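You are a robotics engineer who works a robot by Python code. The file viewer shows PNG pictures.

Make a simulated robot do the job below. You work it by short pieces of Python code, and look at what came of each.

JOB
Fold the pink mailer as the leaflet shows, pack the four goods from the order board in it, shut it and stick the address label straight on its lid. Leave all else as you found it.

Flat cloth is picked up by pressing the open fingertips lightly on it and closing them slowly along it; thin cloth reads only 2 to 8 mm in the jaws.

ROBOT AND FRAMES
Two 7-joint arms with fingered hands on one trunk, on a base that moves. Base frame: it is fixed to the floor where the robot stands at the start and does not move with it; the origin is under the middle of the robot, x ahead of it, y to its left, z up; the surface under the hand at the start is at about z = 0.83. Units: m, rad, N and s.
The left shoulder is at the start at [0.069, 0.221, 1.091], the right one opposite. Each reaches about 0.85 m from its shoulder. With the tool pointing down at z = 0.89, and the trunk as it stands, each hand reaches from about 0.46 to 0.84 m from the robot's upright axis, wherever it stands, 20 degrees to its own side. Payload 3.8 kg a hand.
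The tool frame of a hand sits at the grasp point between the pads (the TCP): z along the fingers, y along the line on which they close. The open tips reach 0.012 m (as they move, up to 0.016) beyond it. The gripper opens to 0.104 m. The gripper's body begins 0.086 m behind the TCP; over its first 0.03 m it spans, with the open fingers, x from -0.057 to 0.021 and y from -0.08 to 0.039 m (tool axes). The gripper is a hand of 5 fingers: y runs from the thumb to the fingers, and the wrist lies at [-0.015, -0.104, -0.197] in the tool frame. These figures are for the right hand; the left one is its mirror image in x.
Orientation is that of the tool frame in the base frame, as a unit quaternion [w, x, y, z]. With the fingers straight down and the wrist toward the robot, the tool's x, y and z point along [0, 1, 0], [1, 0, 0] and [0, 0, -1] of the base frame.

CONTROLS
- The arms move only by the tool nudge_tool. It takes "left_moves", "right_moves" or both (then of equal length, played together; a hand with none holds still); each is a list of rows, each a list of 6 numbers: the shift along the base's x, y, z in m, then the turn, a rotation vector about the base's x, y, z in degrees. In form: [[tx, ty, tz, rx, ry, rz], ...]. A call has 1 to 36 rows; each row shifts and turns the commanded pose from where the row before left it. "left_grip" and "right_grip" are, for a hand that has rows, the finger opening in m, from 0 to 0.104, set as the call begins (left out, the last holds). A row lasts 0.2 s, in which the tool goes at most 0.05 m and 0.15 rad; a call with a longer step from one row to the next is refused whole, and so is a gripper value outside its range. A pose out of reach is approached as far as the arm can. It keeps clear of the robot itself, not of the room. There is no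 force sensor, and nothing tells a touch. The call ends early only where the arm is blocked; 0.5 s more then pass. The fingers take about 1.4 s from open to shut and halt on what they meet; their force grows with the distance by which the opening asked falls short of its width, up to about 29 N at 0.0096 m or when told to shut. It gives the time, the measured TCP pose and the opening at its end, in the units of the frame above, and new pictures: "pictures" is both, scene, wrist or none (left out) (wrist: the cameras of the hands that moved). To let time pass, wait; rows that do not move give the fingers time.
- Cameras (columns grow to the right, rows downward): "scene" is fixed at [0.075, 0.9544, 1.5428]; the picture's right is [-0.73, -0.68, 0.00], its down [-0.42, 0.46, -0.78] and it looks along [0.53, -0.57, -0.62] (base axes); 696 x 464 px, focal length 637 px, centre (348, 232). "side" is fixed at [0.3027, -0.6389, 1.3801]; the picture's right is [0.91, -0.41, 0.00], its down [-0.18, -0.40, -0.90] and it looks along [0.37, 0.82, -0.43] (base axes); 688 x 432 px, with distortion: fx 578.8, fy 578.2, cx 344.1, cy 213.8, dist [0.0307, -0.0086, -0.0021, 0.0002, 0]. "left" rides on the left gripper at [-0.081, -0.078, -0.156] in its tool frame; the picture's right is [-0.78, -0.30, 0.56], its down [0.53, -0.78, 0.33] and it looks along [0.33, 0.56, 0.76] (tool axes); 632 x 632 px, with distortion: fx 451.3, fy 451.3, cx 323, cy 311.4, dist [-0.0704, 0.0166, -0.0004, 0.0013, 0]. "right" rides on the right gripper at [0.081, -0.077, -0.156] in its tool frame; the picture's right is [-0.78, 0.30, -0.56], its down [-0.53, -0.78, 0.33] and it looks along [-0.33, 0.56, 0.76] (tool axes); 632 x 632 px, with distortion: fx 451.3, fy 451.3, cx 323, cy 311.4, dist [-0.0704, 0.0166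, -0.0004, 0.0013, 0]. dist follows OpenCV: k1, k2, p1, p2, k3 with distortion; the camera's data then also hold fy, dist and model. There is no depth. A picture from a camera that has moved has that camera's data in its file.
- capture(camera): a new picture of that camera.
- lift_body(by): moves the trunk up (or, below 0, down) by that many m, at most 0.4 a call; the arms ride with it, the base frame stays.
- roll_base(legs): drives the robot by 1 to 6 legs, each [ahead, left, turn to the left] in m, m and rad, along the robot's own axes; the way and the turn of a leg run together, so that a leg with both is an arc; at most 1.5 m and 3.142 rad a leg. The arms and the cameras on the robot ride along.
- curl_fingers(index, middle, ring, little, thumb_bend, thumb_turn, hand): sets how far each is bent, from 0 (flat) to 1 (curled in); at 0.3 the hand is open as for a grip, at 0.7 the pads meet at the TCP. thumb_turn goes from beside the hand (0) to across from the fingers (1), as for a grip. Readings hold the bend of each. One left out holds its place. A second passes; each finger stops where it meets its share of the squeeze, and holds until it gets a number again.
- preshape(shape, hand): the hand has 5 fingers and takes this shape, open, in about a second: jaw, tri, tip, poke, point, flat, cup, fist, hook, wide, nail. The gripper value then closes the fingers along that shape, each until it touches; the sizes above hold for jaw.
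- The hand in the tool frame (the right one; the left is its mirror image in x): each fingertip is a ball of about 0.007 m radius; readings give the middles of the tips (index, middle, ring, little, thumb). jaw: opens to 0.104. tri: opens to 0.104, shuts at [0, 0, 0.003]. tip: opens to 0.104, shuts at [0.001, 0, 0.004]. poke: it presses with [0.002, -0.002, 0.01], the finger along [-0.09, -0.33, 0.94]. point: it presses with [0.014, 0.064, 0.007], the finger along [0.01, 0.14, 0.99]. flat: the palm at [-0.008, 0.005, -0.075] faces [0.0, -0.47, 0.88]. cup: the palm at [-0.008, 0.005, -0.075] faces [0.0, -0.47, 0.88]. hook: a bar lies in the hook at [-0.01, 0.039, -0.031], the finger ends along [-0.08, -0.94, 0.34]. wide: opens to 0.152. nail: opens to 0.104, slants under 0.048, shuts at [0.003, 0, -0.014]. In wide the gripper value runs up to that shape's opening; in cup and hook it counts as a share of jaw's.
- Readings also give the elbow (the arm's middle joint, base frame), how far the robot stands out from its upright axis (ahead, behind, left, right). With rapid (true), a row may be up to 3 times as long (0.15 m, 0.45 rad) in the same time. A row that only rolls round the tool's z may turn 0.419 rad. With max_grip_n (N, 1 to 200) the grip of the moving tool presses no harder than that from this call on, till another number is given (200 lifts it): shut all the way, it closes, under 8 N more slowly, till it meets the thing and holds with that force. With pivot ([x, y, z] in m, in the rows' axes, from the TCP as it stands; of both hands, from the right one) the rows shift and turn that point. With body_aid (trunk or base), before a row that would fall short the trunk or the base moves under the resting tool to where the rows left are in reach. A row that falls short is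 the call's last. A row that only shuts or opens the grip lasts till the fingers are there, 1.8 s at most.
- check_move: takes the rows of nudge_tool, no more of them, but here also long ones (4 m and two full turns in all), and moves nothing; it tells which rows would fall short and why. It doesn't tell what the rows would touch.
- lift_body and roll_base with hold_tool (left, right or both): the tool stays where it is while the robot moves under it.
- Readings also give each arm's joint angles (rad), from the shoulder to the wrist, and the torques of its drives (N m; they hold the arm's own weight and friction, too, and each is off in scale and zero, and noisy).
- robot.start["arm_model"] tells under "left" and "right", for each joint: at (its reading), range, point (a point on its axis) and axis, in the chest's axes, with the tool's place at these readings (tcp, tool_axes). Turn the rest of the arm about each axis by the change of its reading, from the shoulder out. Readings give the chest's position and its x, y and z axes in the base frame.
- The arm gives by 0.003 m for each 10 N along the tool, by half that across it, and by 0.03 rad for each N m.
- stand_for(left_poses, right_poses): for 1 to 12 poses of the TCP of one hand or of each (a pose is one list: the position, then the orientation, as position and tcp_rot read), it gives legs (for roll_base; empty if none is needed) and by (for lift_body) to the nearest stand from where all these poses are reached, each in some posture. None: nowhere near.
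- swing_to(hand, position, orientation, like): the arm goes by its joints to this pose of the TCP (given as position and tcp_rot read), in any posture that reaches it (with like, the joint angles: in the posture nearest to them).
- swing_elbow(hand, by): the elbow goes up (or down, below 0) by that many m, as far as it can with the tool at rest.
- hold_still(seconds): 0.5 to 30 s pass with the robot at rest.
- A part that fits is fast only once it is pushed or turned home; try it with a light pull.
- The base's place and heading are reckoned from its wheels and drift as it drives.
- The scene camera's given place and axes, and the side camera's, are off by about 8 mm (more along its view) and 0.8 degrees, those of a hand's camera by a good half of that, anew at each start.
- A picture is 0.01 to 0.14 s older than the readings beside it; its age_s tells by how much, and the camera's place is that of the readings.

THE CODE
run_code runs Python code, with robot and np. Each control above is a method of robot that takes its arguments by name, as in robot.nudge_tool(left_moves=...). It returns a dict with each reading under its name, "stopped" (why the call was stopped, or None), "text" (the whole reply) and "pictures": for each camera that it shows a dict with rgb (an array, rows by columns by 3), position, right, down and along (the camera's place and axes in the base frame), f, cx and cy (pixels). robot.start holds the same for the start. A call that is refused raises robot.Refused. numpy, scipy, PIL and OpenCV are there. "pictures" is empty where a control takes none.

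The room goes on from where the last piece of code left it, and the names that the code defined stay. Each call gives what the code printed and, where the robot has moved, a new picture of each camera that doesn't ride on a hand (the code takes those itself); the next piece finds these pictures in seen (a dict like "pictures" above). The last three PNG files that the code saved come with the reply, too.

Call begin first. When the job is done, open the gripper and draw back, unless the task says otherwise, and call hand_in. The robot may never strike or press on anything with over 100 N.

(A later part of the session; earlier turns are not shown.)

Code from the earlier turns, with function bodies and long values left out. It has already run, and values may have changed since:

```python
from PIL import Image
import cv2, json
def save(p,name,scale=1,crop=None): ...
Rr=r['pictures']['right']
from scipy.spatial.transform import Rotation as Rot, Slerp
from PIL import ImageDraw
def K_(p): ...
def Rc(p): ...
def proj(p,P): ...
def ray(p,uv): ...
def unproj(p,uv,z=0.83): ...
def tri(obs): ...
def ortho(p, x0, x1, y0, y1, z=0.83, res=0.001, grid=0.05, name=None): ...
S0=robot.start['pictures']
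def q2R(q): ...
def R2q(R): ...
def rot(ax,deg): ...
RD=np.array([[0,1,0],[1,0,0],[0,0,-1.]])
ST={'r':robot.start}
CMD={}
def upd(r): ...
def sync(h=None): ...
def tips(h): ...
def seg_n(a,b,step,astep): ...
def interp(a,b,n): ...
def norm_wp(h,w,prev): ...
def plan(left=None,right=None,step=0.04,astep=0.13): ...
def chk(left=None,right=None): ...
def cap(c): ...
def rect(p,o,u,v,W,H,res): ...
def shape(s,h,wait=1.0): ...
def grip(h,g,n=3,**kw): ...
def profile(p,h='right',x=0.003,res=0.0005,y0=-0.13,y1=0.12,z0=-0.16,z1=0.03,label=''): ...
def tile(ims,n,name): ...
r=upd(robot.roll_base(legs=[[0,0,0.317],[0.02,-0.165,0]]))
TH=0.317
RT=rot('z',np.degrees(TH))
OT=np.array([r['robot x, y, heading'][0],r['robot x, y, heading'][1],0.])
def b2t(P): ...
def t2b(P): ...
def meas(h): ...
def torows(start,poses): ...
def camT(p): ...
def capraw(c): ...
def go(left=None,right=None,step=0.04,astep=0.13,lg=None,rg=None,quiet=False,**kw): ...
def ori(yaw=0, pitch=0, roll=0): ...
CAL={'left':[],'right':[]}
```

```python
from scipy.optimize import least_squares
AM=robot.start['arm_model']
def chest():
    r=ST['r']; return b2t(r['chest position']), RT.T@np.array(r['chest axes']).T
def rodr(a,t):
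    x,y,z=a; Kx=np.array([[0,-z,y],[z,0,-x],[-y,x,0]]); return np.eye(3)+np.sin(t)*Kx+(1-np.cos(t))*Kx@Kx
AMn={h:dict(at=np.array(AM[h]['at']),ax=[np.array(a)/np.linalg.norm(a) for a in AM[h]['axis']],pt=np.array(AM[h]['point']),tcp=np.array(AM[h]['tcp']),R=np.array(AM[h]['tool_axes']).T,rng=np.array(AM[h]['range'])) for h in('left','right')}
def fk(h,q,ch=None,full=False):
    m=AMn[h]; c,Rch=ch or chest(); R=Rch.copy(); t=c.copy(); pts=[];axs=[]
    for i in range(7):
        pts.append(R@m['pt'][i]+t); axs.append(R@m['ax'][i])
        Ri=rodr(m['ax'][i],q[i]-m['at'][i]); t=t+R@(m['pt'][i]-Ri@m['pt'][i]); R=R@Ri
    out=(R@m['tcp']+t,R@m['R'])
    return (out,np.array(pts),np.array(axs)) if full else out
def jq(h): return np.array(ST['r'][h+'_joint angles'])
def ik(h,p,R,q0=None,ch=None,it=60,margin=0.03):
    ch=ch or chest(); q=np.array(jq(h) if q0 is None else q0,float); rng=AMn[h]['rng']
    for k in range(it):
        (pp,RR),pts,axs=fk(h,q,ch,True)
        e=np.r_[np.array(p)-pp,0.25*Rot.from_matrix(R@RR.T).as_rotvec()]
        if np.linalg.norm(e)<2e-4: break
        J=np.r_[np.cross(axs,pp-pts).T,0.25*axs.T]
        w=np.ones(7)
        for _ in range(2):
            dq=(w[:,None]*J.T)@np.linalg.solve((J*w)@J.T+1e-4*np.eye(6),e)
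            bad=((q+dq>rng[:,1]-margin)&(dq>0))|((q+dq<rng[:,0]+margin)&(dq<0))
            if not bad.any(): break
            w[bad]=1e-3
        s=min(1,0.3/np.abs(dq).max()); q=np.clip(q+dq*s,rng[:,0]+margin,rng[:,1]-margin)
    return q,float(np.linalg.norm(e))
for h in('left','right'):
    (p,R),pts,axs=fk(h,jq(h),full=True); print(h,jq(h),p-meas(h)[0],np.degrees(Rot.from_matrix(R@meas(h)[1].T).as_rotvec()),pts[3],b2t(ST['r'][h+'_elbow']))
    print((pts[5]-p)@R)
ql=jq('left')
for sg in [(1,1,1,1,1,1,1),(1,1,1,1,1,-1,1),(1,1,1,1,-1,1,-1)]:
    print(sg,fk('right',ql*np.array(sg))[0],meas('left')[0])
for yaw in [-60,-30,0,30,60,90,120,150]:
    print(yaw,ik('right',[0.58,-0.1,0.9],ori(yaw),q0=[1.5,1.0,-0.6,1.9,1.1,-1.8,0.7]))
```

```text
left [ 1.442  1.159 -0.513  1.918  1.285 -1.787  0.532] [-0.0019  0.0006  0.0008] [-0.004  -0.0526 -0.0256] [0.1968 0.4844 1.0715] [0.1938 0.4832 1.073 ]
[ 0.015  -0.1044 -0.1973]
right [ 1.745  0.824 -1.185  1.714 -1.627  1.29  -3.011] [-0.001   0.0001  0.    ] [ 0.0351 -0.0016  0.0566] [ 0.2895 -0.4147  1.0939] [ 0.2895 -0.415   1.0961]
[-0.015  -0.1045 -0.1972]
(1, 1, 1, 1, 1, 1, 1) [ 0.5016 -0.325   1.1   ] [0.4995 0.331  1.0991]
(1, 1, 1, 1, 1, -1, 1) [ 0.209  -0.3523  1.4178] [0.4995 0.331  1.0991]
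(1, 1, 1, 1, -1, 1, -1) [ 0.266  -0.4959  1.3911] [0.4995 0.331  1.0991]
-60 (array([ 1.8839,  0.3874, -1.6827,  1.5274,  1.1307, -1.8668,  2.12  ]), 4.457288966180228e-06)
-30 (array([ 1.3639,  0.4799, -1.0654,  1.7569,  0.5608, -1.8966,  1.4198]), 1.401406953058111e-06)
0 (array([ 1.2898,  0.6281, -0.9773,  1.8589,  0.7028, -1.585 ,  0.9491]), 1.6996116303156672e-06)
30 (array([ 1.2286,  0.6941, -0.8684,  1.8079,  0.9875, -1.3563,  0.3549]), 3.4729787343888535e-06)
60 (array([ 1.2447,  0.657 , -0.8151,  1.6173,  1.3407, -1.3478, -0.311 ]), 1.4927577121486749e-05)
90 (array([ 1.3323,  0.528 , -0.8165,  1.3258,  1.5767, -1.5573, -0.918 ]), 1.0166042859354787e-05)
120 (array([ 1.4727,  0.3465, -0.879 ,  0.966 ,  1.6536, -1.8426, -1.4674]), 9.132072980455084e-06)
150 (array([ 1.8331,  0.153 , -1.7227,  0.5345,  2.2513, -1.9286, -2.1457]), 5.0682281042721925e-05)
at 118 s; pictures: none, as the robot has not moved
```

```python
go(right=[([0.48,-0.12,1.12],ori(20,10))])
q0=jq('right'); q1,e=ik('right',[0.48,-0.12,1.12],ori(20,10),q0=[1.5,1.0,-0.6,1.9,1.1,-1.8,0.7]); print(q0,q1,e)
for s in np.linspace(0,1,9):
    (p,R),pts,_=fk('right',q0+(q1-q0)*s,full=True); print(round(s,2),p,pts[5],pts[3],R[:,2])
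def swing(h,p,R,like=None):
    a=dict(hand=h,position=[float(v) for v in t2b(p)],orientation=R2q(RT@R))
    if like is not None:a['like']=[float(v) for v in like]
    r=upd(robot.swing_to(**a)); sync(h); print('swing',r['stopped'],meas(h)[0],jq(h)); 
    if np.linalg.norm(meas(h)[0]-p)<0.006: CMD[h]=(np.array(p,float),R)
```

```text
right at [ 0.4783 -0.1213  1.1201] err mm [-1.7 -1.3  0.1] rot err [-0.1 -0.2  0.1] gap 0.0967
[ 1.941  0.988 -1.063  2.133 -1.749  1.496 -2.344] [ 1.568   0.767  -0.634   2.1231  1.1888 -1.7745  0.7199] 4.125905803679337e-05
0.0 [ 0.478  -0.1211  1.1205] [ 0.3533 -0.1821  1.2958] [ 0.2482 -0.4488  1.1338] [ 0.1693  0.0581 -0.9838]
0.12 [ 0.4126 -0.0027  1.1719] [ 0.3529 -0.1787  1.2963] [ 0.2554 -0.4441  1.1275] [-0.1674  0.6586 -0.7336]
0.25 [0.3541 0.047  1.2829] [ 0.3526 -0.1762  1.2968] [ 0.2622 -0.4393  1.1206] [-0.4658  0.883  -0.0578]
0.38 [0.3548 0.0239 1.4002] [ 0.3525 -0.1746  1.2971] [ 0.2686 -0.4344  1.113 ] [-0.3612  0.6511  0.6675]
0.5 [ 0.4211 -0.0372  1.4605] [ 0.3526 -0.174   1.2973] [ 0.2746 -0.4295  1.1048] [0.1688 0.2079 0.9634]
0.62 [ 0.5107 -0.0912  1.4325] [ 0.353  -0.1743  1.2974] [ 0.28   -0.4244  1.0961] [ 0.7602 -0.1106  0.6401]
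0.75 [ 0.5658 -0.1147  1.3341] [ 0.3537 -0.1755  1.2972] [ 0.2849 -0.4193  1.0869] [ 0.9856 -0.1574 -0.0612]
0.88 [ 0.5531 -0.1156  1.2141] [ 0.3548 -0.1778  1.2968] [ 0.2892 -0.4142  1.0772] [ 0.7144 -0.0369 -0.6987]
1.0 [ 0.48 -0.12  1.12] [ 0.3562 -0.181   1.296 ] [ 0.2928 -0.409   1.067 ] [ 0.1632  0.0594 -0.9848]
at 121 s; pictures: scene, side
```

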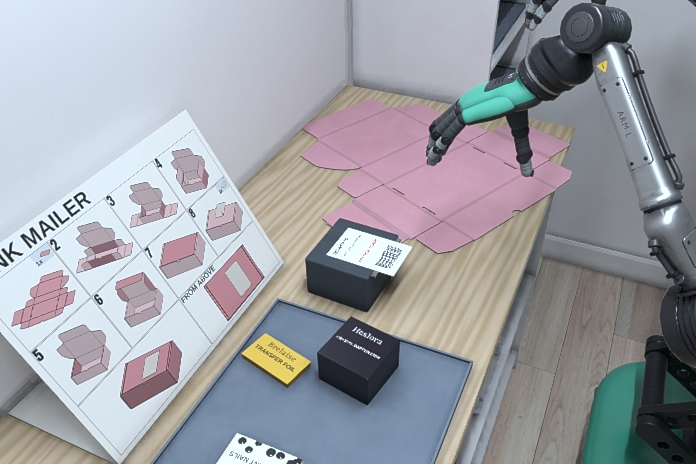

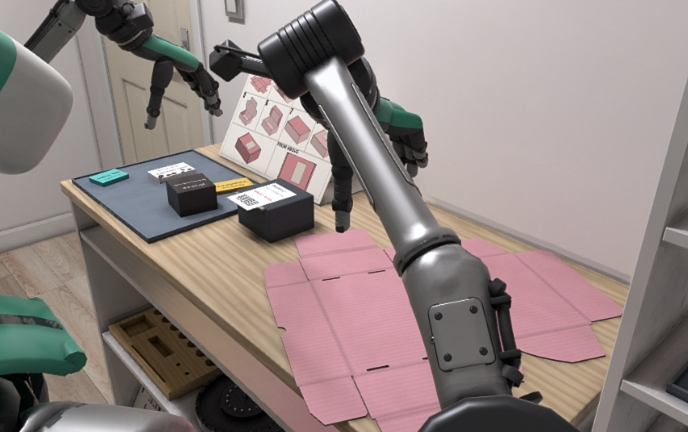

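```python
for s in [0.33,0.66,1.0]:
    q=q0+(q1-q0)*s; p,R=fk('right',q)
    try: swing('right',p,R,q)
    except robot.Refused as e: print('refused',e); break
```

```text
swing None [0.3456 0.0384 1.362 ] [ 1.817  0.918 -0.927  2.133 -0.771  0.412 -1.344]
swing None [ 0.5314 -0.1023  1.4121] [ 1.97   0.972 -1.091  2.128  0.079 -0.637 -0.01 ]
swing None [ 0.4799 -0.1206  1.1237] [ 1.824  0.927 -0.922  2.121  1.342 -1.583  0.787]
at 129 s; pictures: scene, side
```

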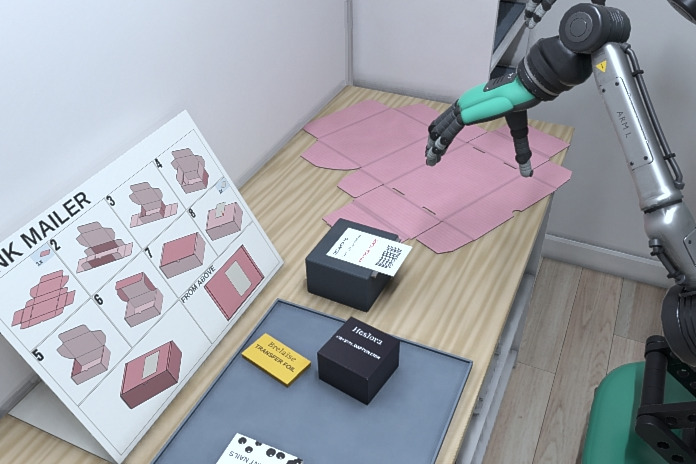

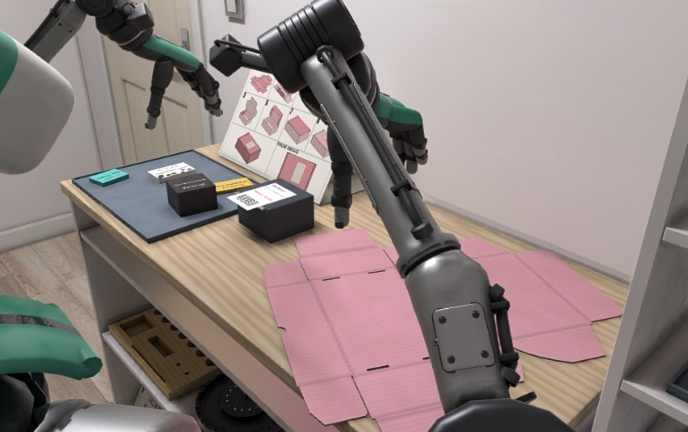

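```python
for p,o in [([0.56,-0.12,1.02],ori(55,0)),([0.60,-0.08,1.02],ori(80,5)),([0.58,-0.08,1.08],ori(40,-10)),([0.55,0.0,1.0],ori(10,15)),([0.64,-0.03,1.10],ori(30,10)),([0.52,-0.15,1.12],ori(30,0))]:
    if not go(right=[(p,o)],quiet=True): break
    upd(robot.hold_still(seconds=0.5))
    CAL['right'].append((capraw('right'),meas('right')))
go(right=[([0.46,-0.33,1.10],ori(10,10))])
for p,o in [([0.52,0.10,1.08],ori(0,0)),([0.55,0.10,1.0],ori(-20,0)),([0.56,0.12,1.02],ori(-55,0)),([0.60,0.08,1.02],ori(-80,5)),([0.58,0.08,1.08],ori(-40,-10)),([0.55,0.0,1.0],ori(-10,15)),([0.64,0.03,1.10],ori(-30,10)),([0.52,0.15,1.12],ori(-30,0))]:
    if not go(left=[(p,o)],quiet=True): break
    upd(robot.hold_still(seconds=0.5))
    CAL['left'].append((capraw('left'),meas('left')))
go(left=[([0.46,0.33,1.10],ori(-10,10))])
tile([ortho(c[0],0.38,1.03,-0.35,0.35,res=0.0016,grid=0.1) for c in CAL['right']],4,'a.png')
tile([ortho(c[0],0.38,1.03,-0.35,0.35,res=0.0016,grid=0.1) for c in CAL['left']],4,'b.png')
```

```text
right at [ 0.462  -0.3287  1.1011] err mm [2.  1.3 1.1] rot err [ 0.1  0.2 -0.1] gap 0.0967
left at [0.4561 0.3309 1.1006] err mm [-3.9  0.9  0.6] rot err [-0.1  0.  -0.4] gap 0.1037
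at 162 s; pictures: scene, side, a.png, b.png
```

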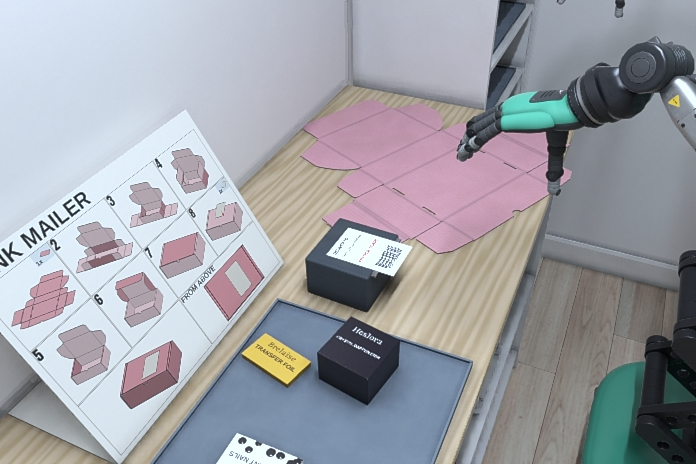

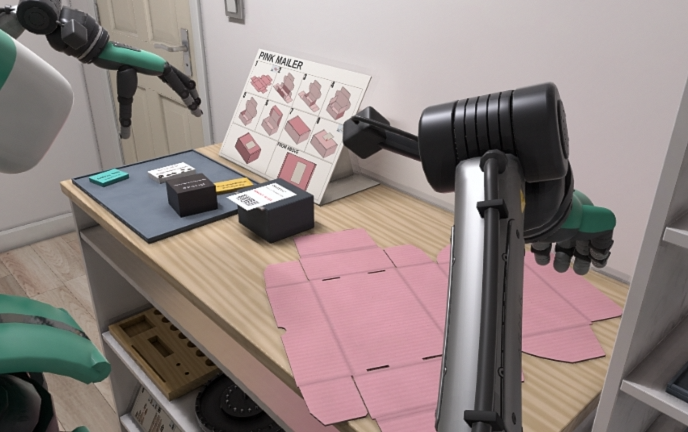

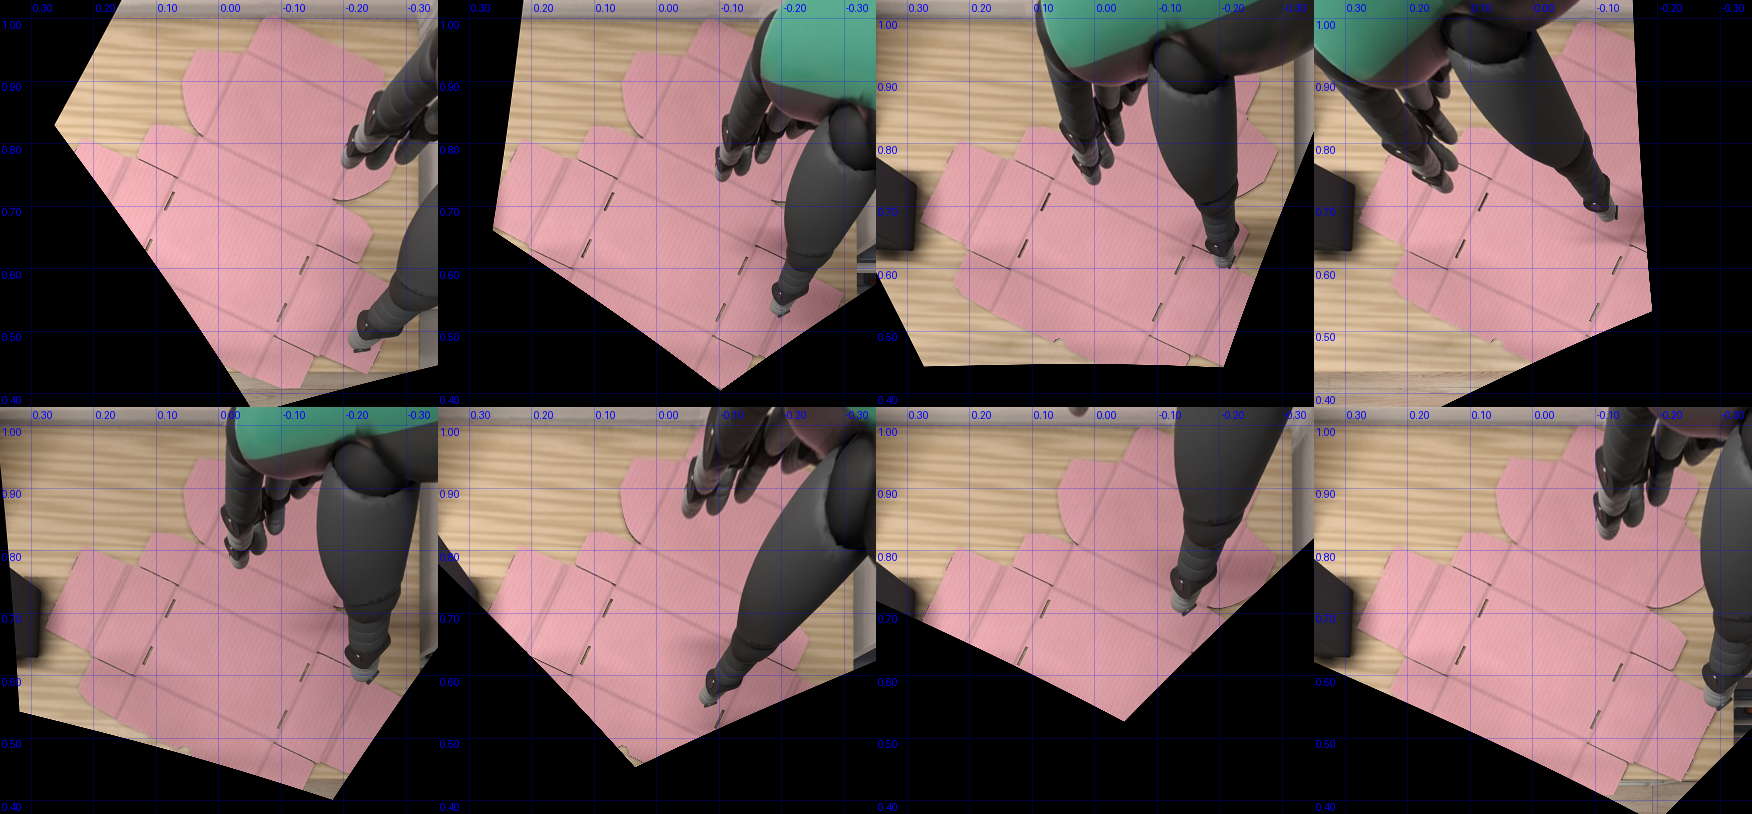

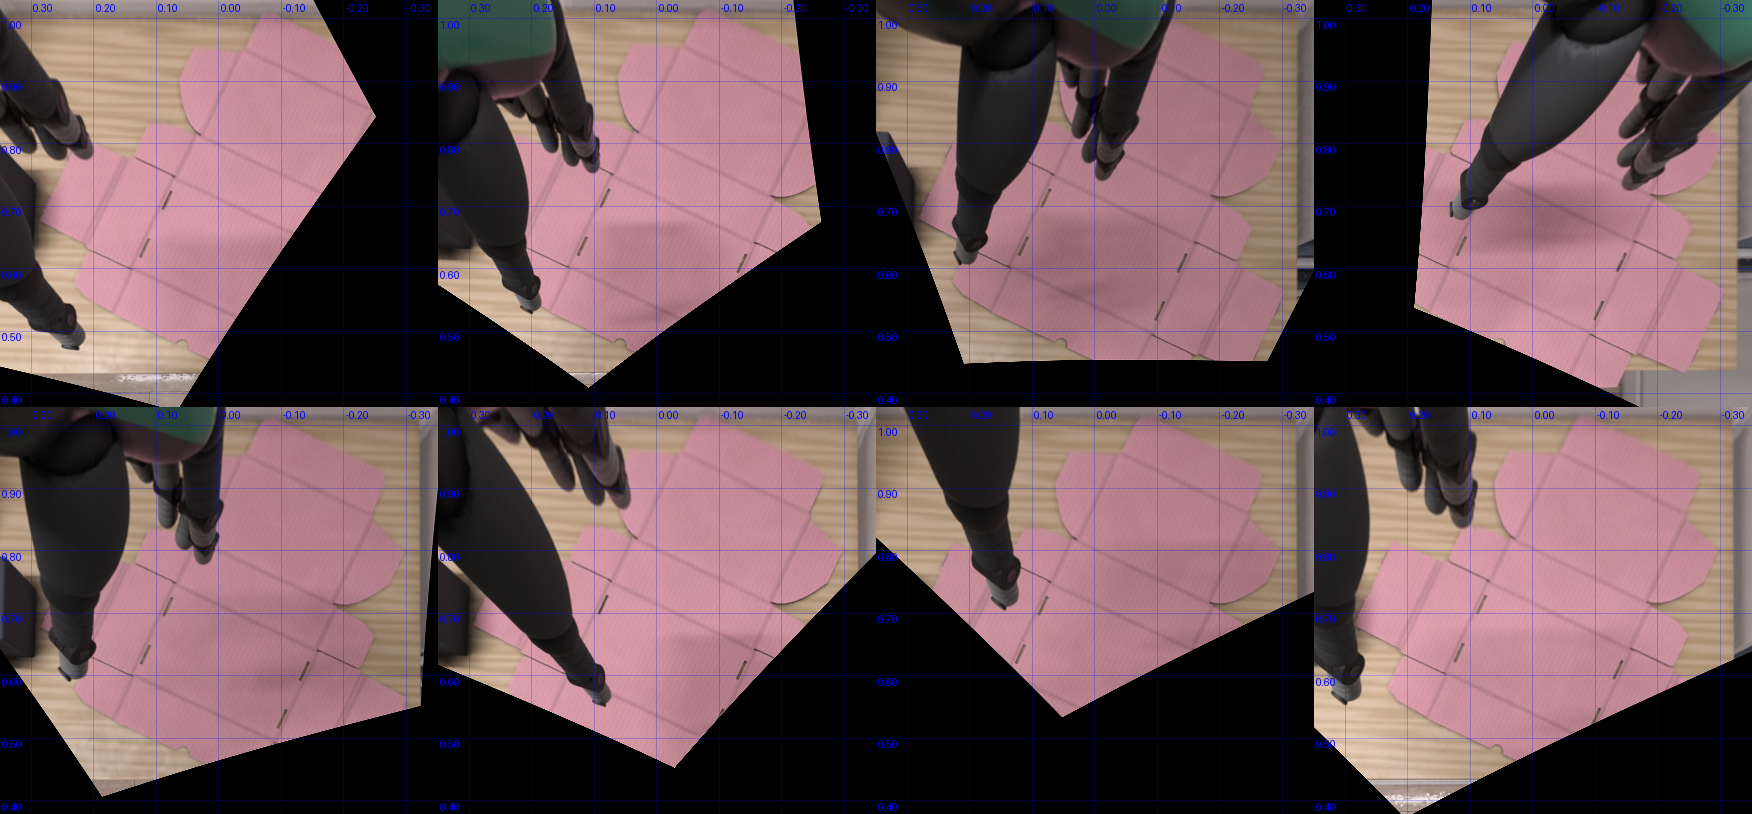

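```python
LM=np.array([(0.708,0.083),(0.632,0.118),(0.605,-0.137),(0.530,-0.102),(0.485,0.055),(0.803,0.22),(0.675,0.281),(0.83,0.10),(0.95,0.043),(0.812,0.028),(0.712,-0.185),(1.0,-0.08),(0.79,-0.295),(0.66,-0.245),(0.56,-0.30),(0.432,-0.24),(0.61,0.215),(0.78,0.13),(0.945,-0.03),(0.855,-0.235),(0.59,-0.23)])
SC=camT(seen['scene']); SD=camT(S0['side']); SC0=camT(S0['scene'])
views=[(h,c[0]) for h in('right','left') for c in CAL[h]]
def patch(p,c,half,z=0.832,res=0.0005):
    n=int(half/res); a=np.arange(-n,n+1)*res; X,Y=np.meshgrid(c[0]-a,c[1]-a,indexing='ij')
    uv=proj(p,np.c_[X.ravel(),Y.ravel(),np.full(X.size,z)]); H,W=p['rgb'].shape[:2]
    if np.isnan(uv).any() or uv.min()<1 or uv[:,0].max()>W-2 or uv[:,1].max()>H-2: return None
    uv=uv.astype(np.float32); im=cv2.remap(p['rgb'],uv[:,0].reshape(X.shape),uv[:,1].reshape(X.shape),cv2.INTER_LINEAR).astype(np.float32)
    if (im[...,0]<85).mean()>0.06: return None
    f=(im[...,2]-im[...,1])/(im.sum(2)+1)   # pink is high in B-G, wood low
    return cv2.GaussianBlur(f,(0,0),1.5)
def match(p,c,T,half=0.034,res=0.0005):
    I=patch(p,c,half)
    if I is None: return None
    m=cv2.matchTemplate(I,T,cv2.TM_CCOEFF_NORMED); i,j=np.unravel_index(m.argmax(),m.shape)
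    if m[i,j]<0.8 or min(i,j)==0 or i==m.shape[0]-1 or j==m.shape[1]-1: return None
    di=0.5*(m[i-1,j]-m[i+1,j])/(m[i-1,j]-2*m[i,j]+m[i+1,j]); dj=0.5*(m[i,j-1]-m[i,j+1])/(m[i,j-1]-2*m[i,j]+m[i,j+1])
    n=(m.shape[0]-1)/2; return np.array([c[0]-(i+di-n)*res,c[1]-(j+dj-n)*res,0.832])
OBS=[];TEMPL={}
for k,c in enumerate(LM):
    best=None
    for vi,(h,p) in enumerate(views):
        if patch(p,c,0.034) is None: continue
        d=np.r_[c,0.83]-p['position']; s=-d[2]/np.linalg.norm(d)**3
        if best is None or s>best[0]: best=(s,vi)
    if best is None: continue
    T=patch(views[best[1]][1],c,0.021); TEMPL[k]=T
    for vi,(h,p) in enumerate(views):
        X=match(p,c,T)
        if X is not None: OBS.append((vi,k,proj(p,X)[0]))
print(len(OBS))
def corr(p,x):
    R=Rc(p); q=dict(p); q['position']=np.array(p['position'])+x[:3]@R
    R2=Rot.from_rotvec(x[3:6]).as_matrix()@R; q['right'],q['down'],q['along']=R2; return q
def res(x):
    cams=[corr(p,x[0:6] if h=='right' else x[6:12]) for h,p in views]; P=x[13:].reshape(-1,2)
    r=[proj(cams[vi],[P[k,0],P[k,1],x[12]])[0]-uv for vi,k,uv in OBS]
    return np.r_[np.ravel(r),x[[0,1,2,6,7,8]]/0.005*0.7,x[[3,4,5,9,10,11]]/0.008*0.7,(P-LM).ravel()]
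x0=np.r_[np.zeros(12),0.832,LM.ravel()]
print('before',np.sqrt((res(x0)[:2*len(OBS)]**2).mean()))
sol=least_squares(res,x0,loss='soft_l1',x_scale=0.001); xs=sol.x
print('after',np.sqrt((res(xs)[:2*len(OBS)]**2).mean()),np.median(np.abs(res(xs)[:2*len(OBS)])))
print(xs[:6],xs[6:12],xs[12])
CORR={'right':xs[:6],'left':xs[6:12]}; LMS=np.c_[xs[13:].reshape(-1,2),np.full(len(LM),xs[12])]
rr=res(xs)[:2*len(OBS)].reshape(-1,2)
for vi in range(len(views)): 
    s=[i for i,o in enumerate(OBS) if o[0]==vi]; print(vi,len(s),rr[s].mean(0).round(2),rr[s].std(0).round(2))
```

```text
143
before 2.7553114439947692
after 0.5759403168986962 0.37577393316378505
[-0.0007 -0.0057 -0.0071  0.0049 -0.0078  0.0112] [-0.0001  0.0021 -0.0003 -0.0056 -0.0059  0.0059] 0.8351981920631967
0 12 [0.17 0.34] [0.23 0.22]
1 9 [-0.25 -1.2 ] [0.17 0.35]
2 9 [0.18 0.56] [0.17 0.15]
3 5 [-0.21  0.41] [0.33 0.12]
4 10 [-0.8  -0.14] [0.24 0.25]
5 8 [0.28 0.18] [0.36 0.17]
6 8 [ 0.42 -0.77] [0.26 0.21]
7 15 [0.07 0.11] [0.24 0.26]
8 10 [-0.7  -0.11] [0.41 0.18]
9 6 [ 0.67 -0.63] [0.39 0.29]
10 9 [-0.67  0.27] [0.3  0.37]
11 9 [ 0.43 -0.34] [0.3  0.21]
12 9 [-0.78 -0.28] [0.31 0.34]
13 5 [-0.07 -0.01] [0.73 0.15]
14 7 [0.22 0.87] [0.15 0.2 ]
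15 12 [0.89 0.25] [0.19 0.26]
at 162 s; pictures: none, as the robot has not moved
```

```python
ZB=xs[12]
def cap(c):
    p=capraw(c); return corr(p,CORR[c]) if c in CORR else p
cviews=[corr(p,CORR[h]) for h,p in views]
def merged(ps,o,u,v,W,H,res):
    ims=[]
    for p in ps:
        im=rect(p,o,u,v,W,H,res).astype(np.float32); bad=(im[...,0]<95)|(im[...,1]>im[...,0])
        bad=cv2.dilate(cv2.morphologyEx(bad.astype(np.uint8),cv2.MORPH_OPEN,np.ones((13,13))),np.ones((25,25)))>0
        im[bad]=np.nan; ims.append(im)
    return np.nan_to_num(np.nanmedian(ims,0)).astype(np.uint8)
def boxframe(c,yaw): return np.array(c,float),rot('z',yaw)
c=LMS[:4].mean(0); d=(LMS[0]+LMS[1]-LMS[2]-LMS[3]); yaw=np.degrees(np.arctan2(d[1],d[0]))-90; print(c,yaw)
Rb=rot('z',yaw); res_=0.0005
import warnings; warnings.simplefilter('ignore')
im=Image.fromarray(merged(cviews,c+Rb@np.array([0.41,0.31,0]),-Rb[:,1],-Rb[:,0],0.62,0.60,res_))
d=ImageDraw.Draw(im,'RGBA')
for x in np.arange(-0.15,0.41,0.05): d.line([(0,(0.41-x)/res_),(im.width,(0.41-x)/res_)],fill=(0,0,255,40)); d.text((0,(0.41-x)/res_),'%.2f'%x,fill=(0,0,255))
for y in np.arange(-0.3,0.31,0.05): d.line([((0.31-y)/res_,0),((0.31-y)/res_,im.height)],fill=(0,0,255,40)); d.text(((0.31-y)/res_,0),'%.2f'%y,fill=(0,0,255))
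im.save('m.png'); C0=c;YAW0=yaw
tile([ortho(p,0.38,1.05,-0.35,0.35,z=ZB,res=0.001,grid=0.1) for p in (SC0,SD)],2,'a.png')
```

```text
[ 0.6166 -0.0101  0.8352] -24.03440011171972
at 162 s; pictures: m.png, a.png
```

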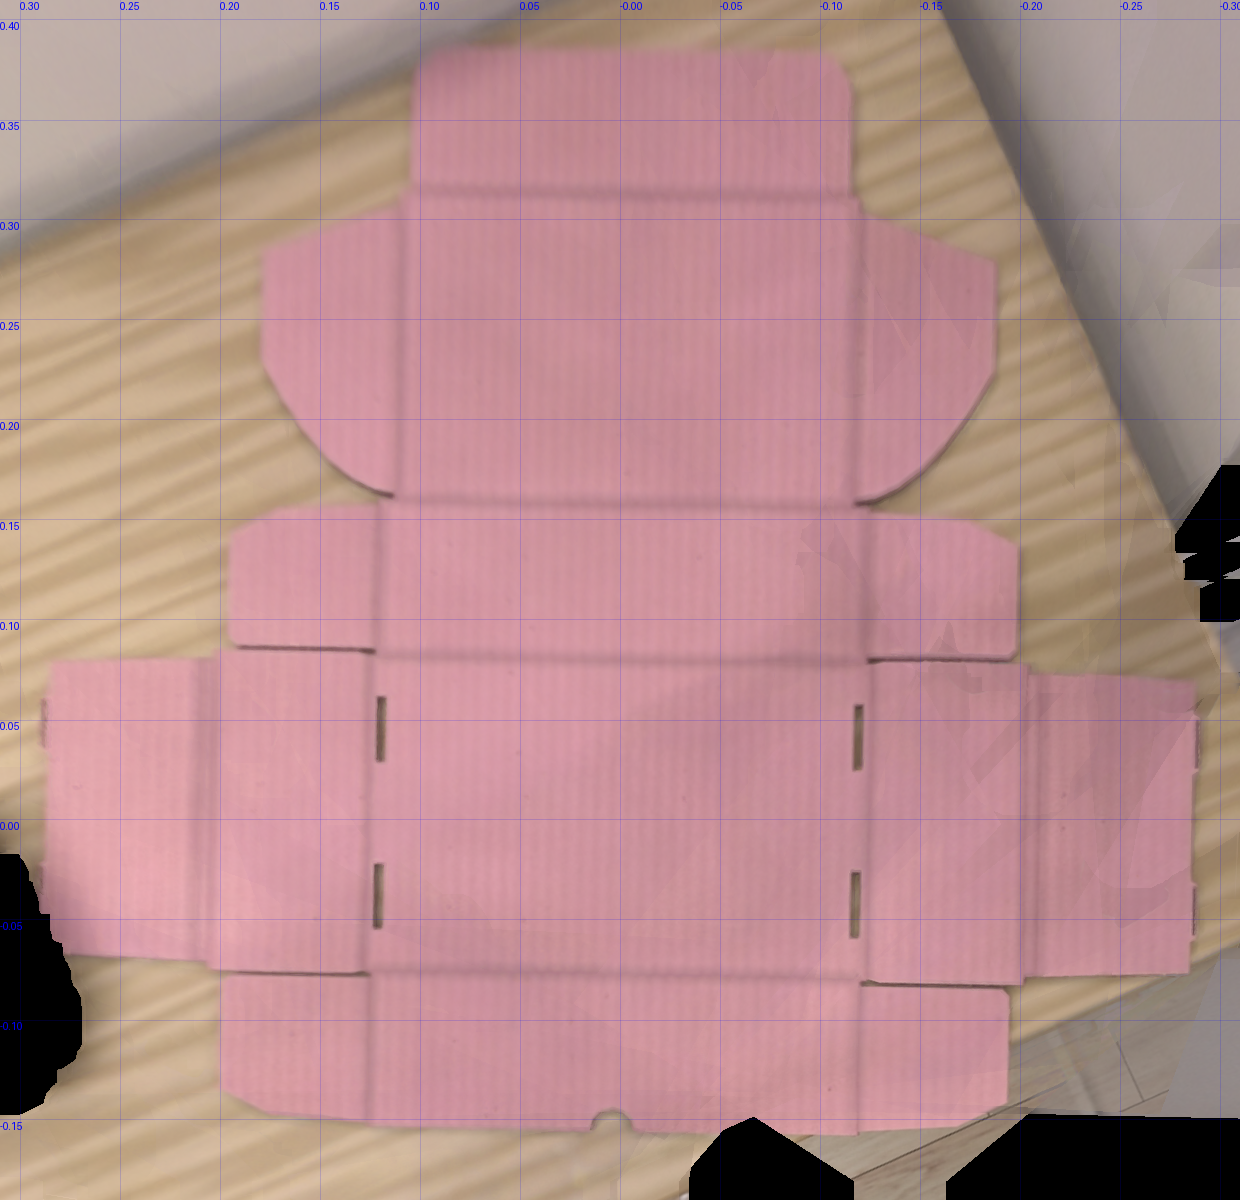

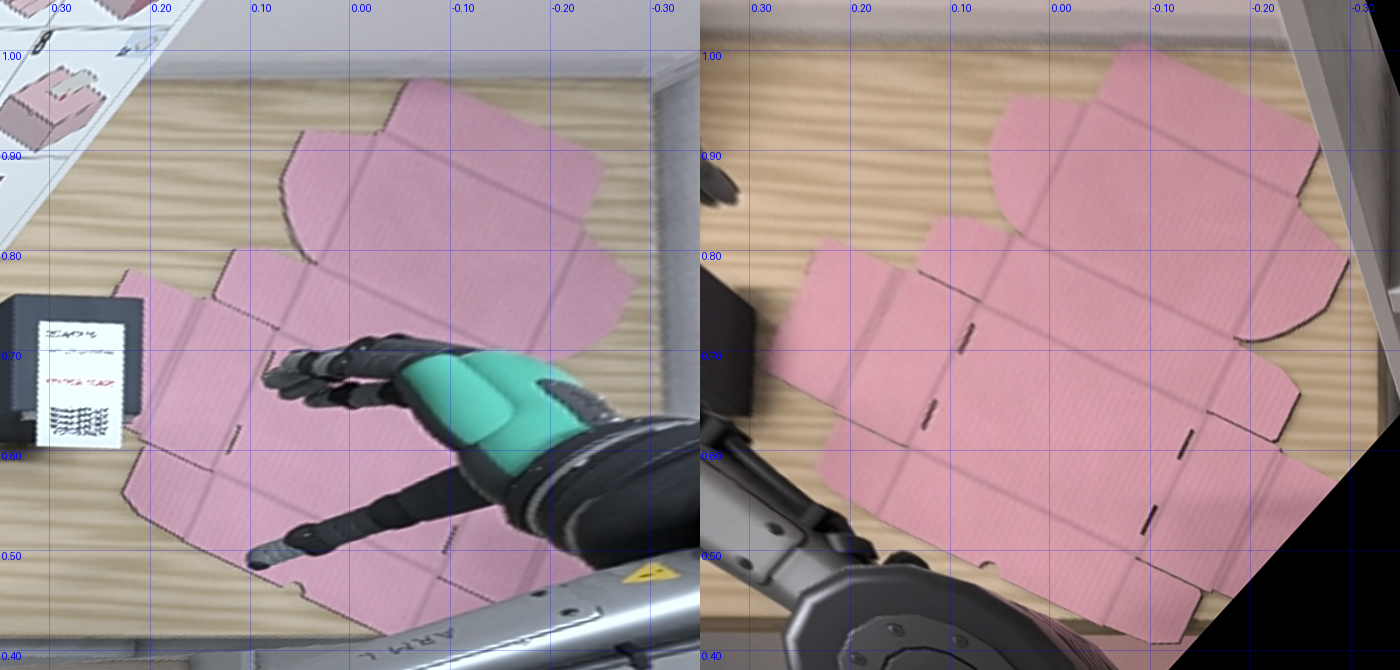

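```python
BX=0.0788;BY=0.1255;HW=0.078;EY=0.1225;HS=0.077;SP=0.0085;HI=0.074;LL=0.1545;LY=0.115;TK=0.073
BOX=dict(x=C0[0]+0.0022,y=C0[1]+0.0001,z=ZB,yaw=YAW0-1.02,front=0,back=0,efl=0,efr=0,ebl=0,ebr=0,sl=0,sr=0,pl=0,pr=0,il=0,ir=0,lid=0,wl=0,wr=0,tuck=0)
class Fr:
    # panel frame: o on the hinge, a along the hinge, d outward in the panel, n the inner (top) face normal
    def __init__(s,o,a,d,n): s.o,s.a,s.d,s.n=[np.array(v,float) for v in(o,a,d,n)]
    def P(s,a,d,n=0): return s.o+s.a*a+s.d*d+s.n*n
    def fold(s,deg):
        t=np.radians(deg); return Fr(s.o,s.a,s.d*np.cos(t)+s.n*np.sin(t),s.n*np.cos(t)-s.d*np.sin(t))
    def nxt(s,L): return Fr(s.P(0,L),s.a,s.d,s.n)
def frames(B):
    R=rot('z',B['yaw']);ex,ey,ez=R.T;c=np.array([B['x'],B['y'],B['z']]);F={}
    F['base']=Fr(c,ey,ex,ez)
    F['front']=Fr(c-BX*ex,ey,-ex,ez).fold(B['front']); F['back']=Fr(c+BX*ex,ey,ex,ez).fold(B['back'])
    F['lid']=F['back'].nxt(HW).fold(B['lid']); F['tuck']=F['lid'].nxt(LL).fold(B['tuck'])
    for k,s in(('l',1),('r',-1)):
        for w,e in(('front','ef'),('back','eb')):
            f=F[w]; F[e+k]=Fr(f.P(s*EY,0),f.d,s*f.a,f.n).fold(B[e+k])
        F['s'+k]=Fr(c+s*BY*ey,ex,s*ey,ez).fold(B['s'+k]); F['p'+k]=F['s'+k].nxt(HS).fold(B['p'+k]); F['i'+k]=F['p'+k].nxt(SP).fold(B['i'+k])
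        f=F['lid']; F['w'+k]=Fr(f.P(s*LY,0),f.d,s*f.a,f.n).fold(B['w'+k])
    return F
def rc(a,d): return [(-a,0),(-a,d),(a,d),(a,0)]
EAR=[(0.003,0),(0.003,0.074),(0.061,0.074),(0.073,0.052),(0.077,0)]
WING=[(0.002,0),(0.006,0.015),(0.018,0.034),(0.038,0.052),(0.069,0.068),(0.125,0.068),(0.149,0)]
POLY={'base':[(-BY,-BX),(-BY,BX),(BY,BX),(BY,-BX)],'front':[(-EY,0),(-EY,HW),(-0.011,HW),(-0.007,HW-0.008),(0,HW-0.011),(0.007,HW-0.008),(0.011,HW),(EY,HW),(EY,0)],'back':rc(EY,HW),'lid':rc(LY,LL),
 'tuck':[(-0.11,0),(-0.11,0.055),(-0.104,0.067),(-0.092,TK),(0.092,TK),(0.104,0.067),(0.11,0.055),(0.11,0)]}
for k in'lr':
    POLY['ef'+k]=EAR;POLY['eb'+k]=EAR;POLY['s'+k]=rc(0.080,HS);POLY['p'+k]=rc(0.077,SP);POLY['w'+k]=WING
    POLY['i'+k]=[(-0.0765,0),(-0.0735,HI),(-0.056,HI),(-0.054,HI+.003),(-0.029,HI+.003),(-0.027,HI),(0.027,HI),(0.029,HI+.003),(0.054,HI+.003),(0.056,HI),(0.0735,HI),(0.0765,0)]
def polys(B):
    F=frames(B); out={k:np.array([F[k].P(*q) for q in v]) for k,v in POLY.items()}
    for i,(sx,sy) in enumerate([(1,1),(1,-1),(-1,1),(-1,-1)]):
        out['slot%d'%i]=np.array([F['base'].P(sy*0.1193+a,sx*0.0417+d) for a,d in[(-.0022,-.0165),(-.0022,.0165),(.0022,.0165),(.0022,-.0165)]])
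    return out
def overlay(p,B=None,scale=1.5,crop=None,name=None,hands=True,only=None,ticks=True,col=(0,70,255,170)):
    im=Image.fromarray(p['rgb']); x0=y0=0
    if crop: im=im.crop(crop); x0,y0=crop[:2]
    im=im.resize((int(im.width*scale),int(im.height*scale)),Image.BICUBIC); d=ImageDraw.Draw(im,'RGBA')
    f=lambda P:(proj(p,P)+0.5-np.array([x0,y0]))*scale-0.5
    if B is not None:
        for k,v in polys(B).items():
            if only and k not in only: continue
            for a,b in zip(v,np.roll(v,-1,0)):
                uv=f(np.linspace(a,b,5))
                if not np.isnan(uv).any() and np.abs(uv).max()<5000: d.line([tuple(q) for q in uv],fill=col)
    if ticks:
        for x in range(int(np.ceil(x0/50))*50,x0+int(im.width/scale),50): d.line([((x-x0+.5)*scale,0),((x-x0+.5)*scale,6)],fill=(255,0,0)); d.text(((x-x0)*scale+3,3),str(x),fill=(255,0,0))
        for y in range(int(np.ceil(y0/50))*50,y0+int(im.height/scale),50): d.line([(0,(y-y0+.5)*scale),(6,(y-y0+.5)*scale)],fill=(255,0,0)); d.text((8,(y-y0)*scale-4),str(y),fill=(255,0,0))
    if name: im.save(name)
    return im
def pinkness(p):
    im=cv2.GaussianBlur(p['rgb'].astype(np.float32),(0,0),0.7); return (im[...,2]+0.3*im[...,0]-1.3*im[...,1])/(im.sum(2)+30)
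from scipy.ndimage import map_coordinates
def outline_pts(B):
    from matplotlib.path import Path
    ps={k:v for k,v in polys(B).items() if 'slot' not in k}; paths=[Path(v[:,:2]) for v in ps.values()]; out=[]
    for k,v in ps.items():
        for a,b in zip(v,np.roll(v,-1,0)):
            L_=np.linalg.norm(b-a)
            if L_<0.02: continue
            n=np.cross(b-a,[0,0,1])/L_
            for t in np.linspace(0.2,0.8,max(2,int(L_/0.015))):
                q=a+(b-a)*t
                for s in(1,-1):
                    if not any(pa.contains_point((q+s*n*e)[:2]) for pa in paths for e in(0.002,0.008,0.02)): out.append((q,s*n))
    return out
def edge_obs(p,pts,rng_=0.012):
    f=pinkness(p); H,W=f.shape; obs=[]; ts=np.linspace(-rng_,rng_,49); lum=p['rgb'][...,0].astype(np.float32)
    for i,(q,n) in enumerate(pts):
        uv=proj(p,q+ts[:,None]*n)
        if np.isnan(uv).any() or uv.min()<1 or uv[:,0].max()>W-2 or uv[:,1].max()>H-2: continue
        v=map_coordinates(f,uv.T[::-1],order=1); l=map_coordinates(lum,uv.T[::-1],order=1)
        a,b=v[:6].mean(),v[-6:].mean()
        if a-b<0.05 or a<0.04 or l[:6].min()<100 or l[-6:].min()<90: continue
        j=np.argmax(v<(a+b)/2); 
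        if j==0: continue
        w=(v[j-1]-(a+b)/2)/(v[j-1]-v[j]); obs.append((i,uv[j-1]*(1-w)+uv[j]*w))
    return obs
try: pts=outline_pts(BOX)
except Exception as e:
    print(e)
    class Path:
        def __init__(s,v): s.v=(v*1000).astype(np.float32)
        def contains_point(s,q): return cv2.pointPolygonTest(s.v,(float(q[0]*1000),float(q[1]*1000)),False)>=0
    def outline_pts(B):
        ps={k:v for k,v in polys(B).items() if 'slot' not in k}; paths=[Path(v[:,:2]) for v in ps.values()]; out=[]
        for k,v in ps.items():
            for a,b in zip(v,np.roll(v,-1,0)):
                L_=np.linalg.norm(b-a)
                if L_<0.02: continue
                n=np.cross(b-a,[0,0,1])/L_
                for t in np.linspace(0.2,0.8,max(2,int(L_/0.015))):
                    q=a+(b-a)*t
                    for s in(1,-1):
                        if not any(pa.contains_point((q+s*n*e)[:2]) for pa in paths for e in(0.002,0.008,0.02)): out.append((q,s*n))
        return out
    pts=outline_pts(BOX)
print(len(pts))
def fitcam(ps,extra=[]):
    x=np.zeros(6)
    for rg in(0.04,0.02,0.012,0.01):
        obs=sum([edge_obs(corr(p,x),pts,rg) for p in ps],[]); p=ps[0]
        Q=np.array([pts[i][0] for i,_ in obs]);N=np.array([pts[i][1] for i,_ in obs]);UV=np.array([u for _,u in obs])
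        def f(x):
            c=corr(p,x); a=proj(c,Q); t=proj(c,Q+np.cross(N,[0,0,1])*0.005)-a; t/=np.linalg.norm(t,axis=1,keepdims=True); e=UV-a
            return np.r_[e[:,0]*t[:,1]-e[:,1]*t[:,0],x[:3]/0.01*1.5,x[3:]/0.014*1.5,np.ravel([proj(c,P)[0]-uv for P,uv in extra])]
        s=least_squares(f,x,loss='soft_l1',x_scale=0.001); x=s.x
    print(len(obs),x,np.sqrt((s.fun[:len(obs)]**2).mean())); return x
CORR['scene']=fitcam([SC0,SC]); CORR['side']=fitcam([SD,camT(seen['side'])])
overlay(corr(SC,CORR['scene']),BOX,3,(280,70,600,280),'a.png'); overlay(corr(SD,CORR['side']),BOX,2.5,(240,200,688,432),'b.png'); overlay(cviews[7],BOX,1.6,None,'c.png')
```

```text
No module named 'matplotlib'
116
151 [-0.0003 -0.004  -0.0065 -0.0036  0.0159 -0.0101] 0.19037201495611009
164 [-0.0003 -0.0057  0.0092  0.0096  0.0012  0.0122] 0.24243208107616043
at 162 s; pictures: a.png, b.png, c.png
```

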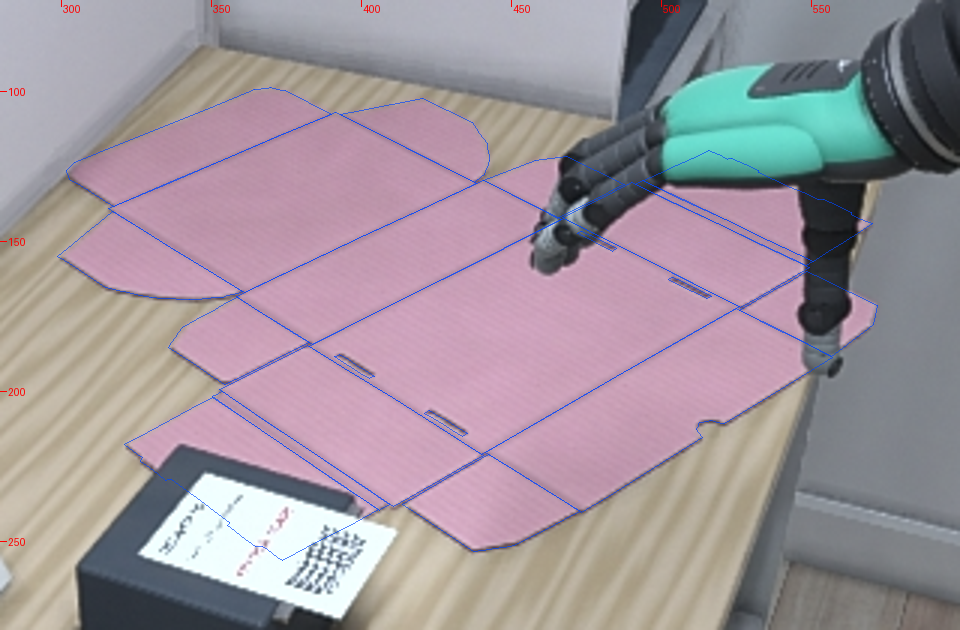

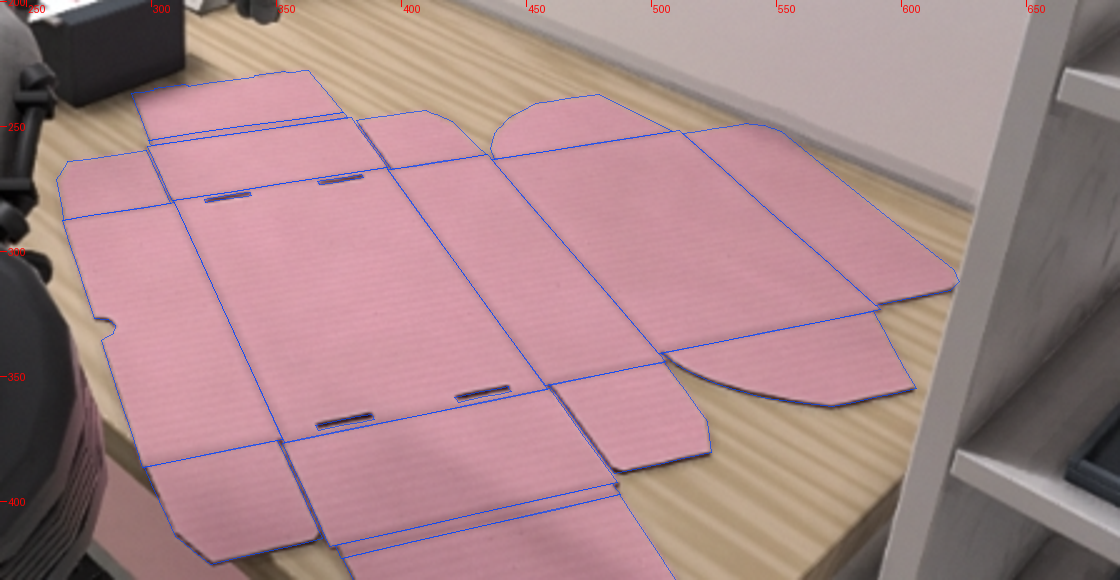

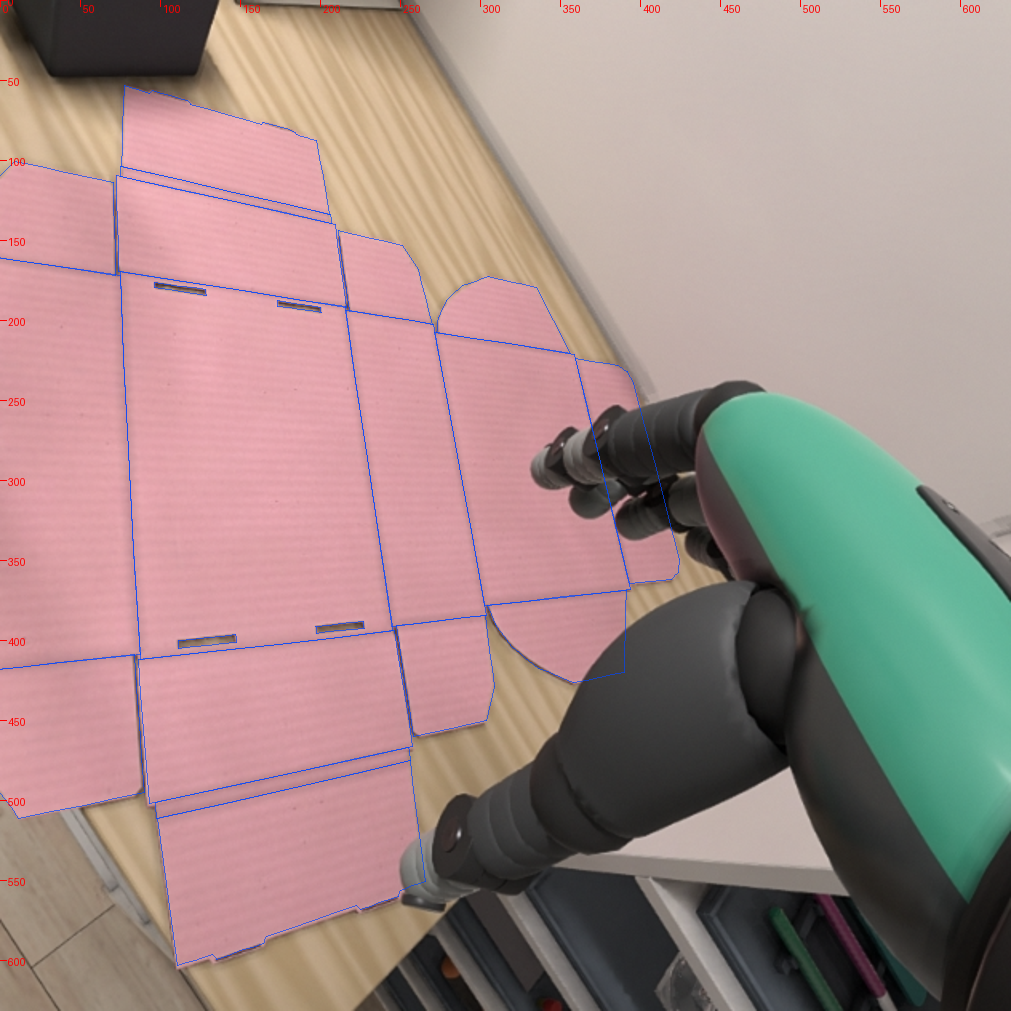

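```python
def tq(h): return np.array(ST['r'][h+'_joint torques'])
def wrench(h,dt):
    (p,R),pts,axs=fk(h,jq(h),full=True); J=np.cross(axs,p-pts)
    return np.linalg.lstsq(J[:6],-dt[:6],rcond=None)[0]
grip('right',0.104,4)
go(right=[([0.56,-0.10,1.0],ori(20,0)),([BOX['x'],BOX['y'],0.90],ori(25,0)),([BOX['x'],BOX['y'],0.858],ori(25,0))])
t0=None
for z in np.arange(0.854,0.8415,-0.0015):
    go(right=[[BOX['x'],BOX['y'],z]],quiet=True)
    if t0 is None:t0=tq('right')
    print(round(z,4),meas('right')[0],tips('right')[:,2]-0.007,np.round(wrench('right',tq('right')-t0),1))
```

```text
right at [ 0.6182 -0.009   0.8576] err mm [-0.6  1.1 -0.4] rot err [-0.2  0.2 -0.2] gap 0.0967
0.854 [ 0.6191 -0.0089  0.8542] [0.8436 0.8427 0.8462 0.8644 0.8456] [0. 0. 0.]
0.8525 [ 0.6197 -0.009   0.8526] [0.842  0.8411 0.8446 0.8628 0.844 ] [-0.5 -0.8  0.8]
0.851 [ 0.6209 -0.0098  0.8517] [0.8411 0.8402 0.8437 0.8619 0.8431] [-0.3 -0.5 -0.3]
0.8495 [ 0.6184 -0.0097  0.8502] [0.8396 0.8387 0.8422 0.8604 0.8416] [0.1 0.  0.2]
0.848 [ 0.6193 -0.0085  0.8484] [0.8378 0.8369 0.8404 0.8586 0.8398] [-1. -1.  1.]
0.8465 [ 0.62   -0.0099  0.8478] [0.8372 0.8363 0.8398 0.858  0.8392] [-0.3 -0.8  0.2]
0.845 [ 0.6193 -0.0092  0.8456] [0.835  0.8341 0.8376 0.8558 0.837 ] [-1.  -1.3  0.3]
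0.8435 [ 0.6197 -0.0089  0.8451] [0.8346 0.8337 0.8372 0.8553 0.8364] [-0.2 -0.8  2.3]
0.842 [ 0.6197 -0.0088  0.8444] [0.8339 0.833  0.8365 0.8546 0.8357] [-2.  -1.5  3.7]
at 173 s; pictures: scene, side
```

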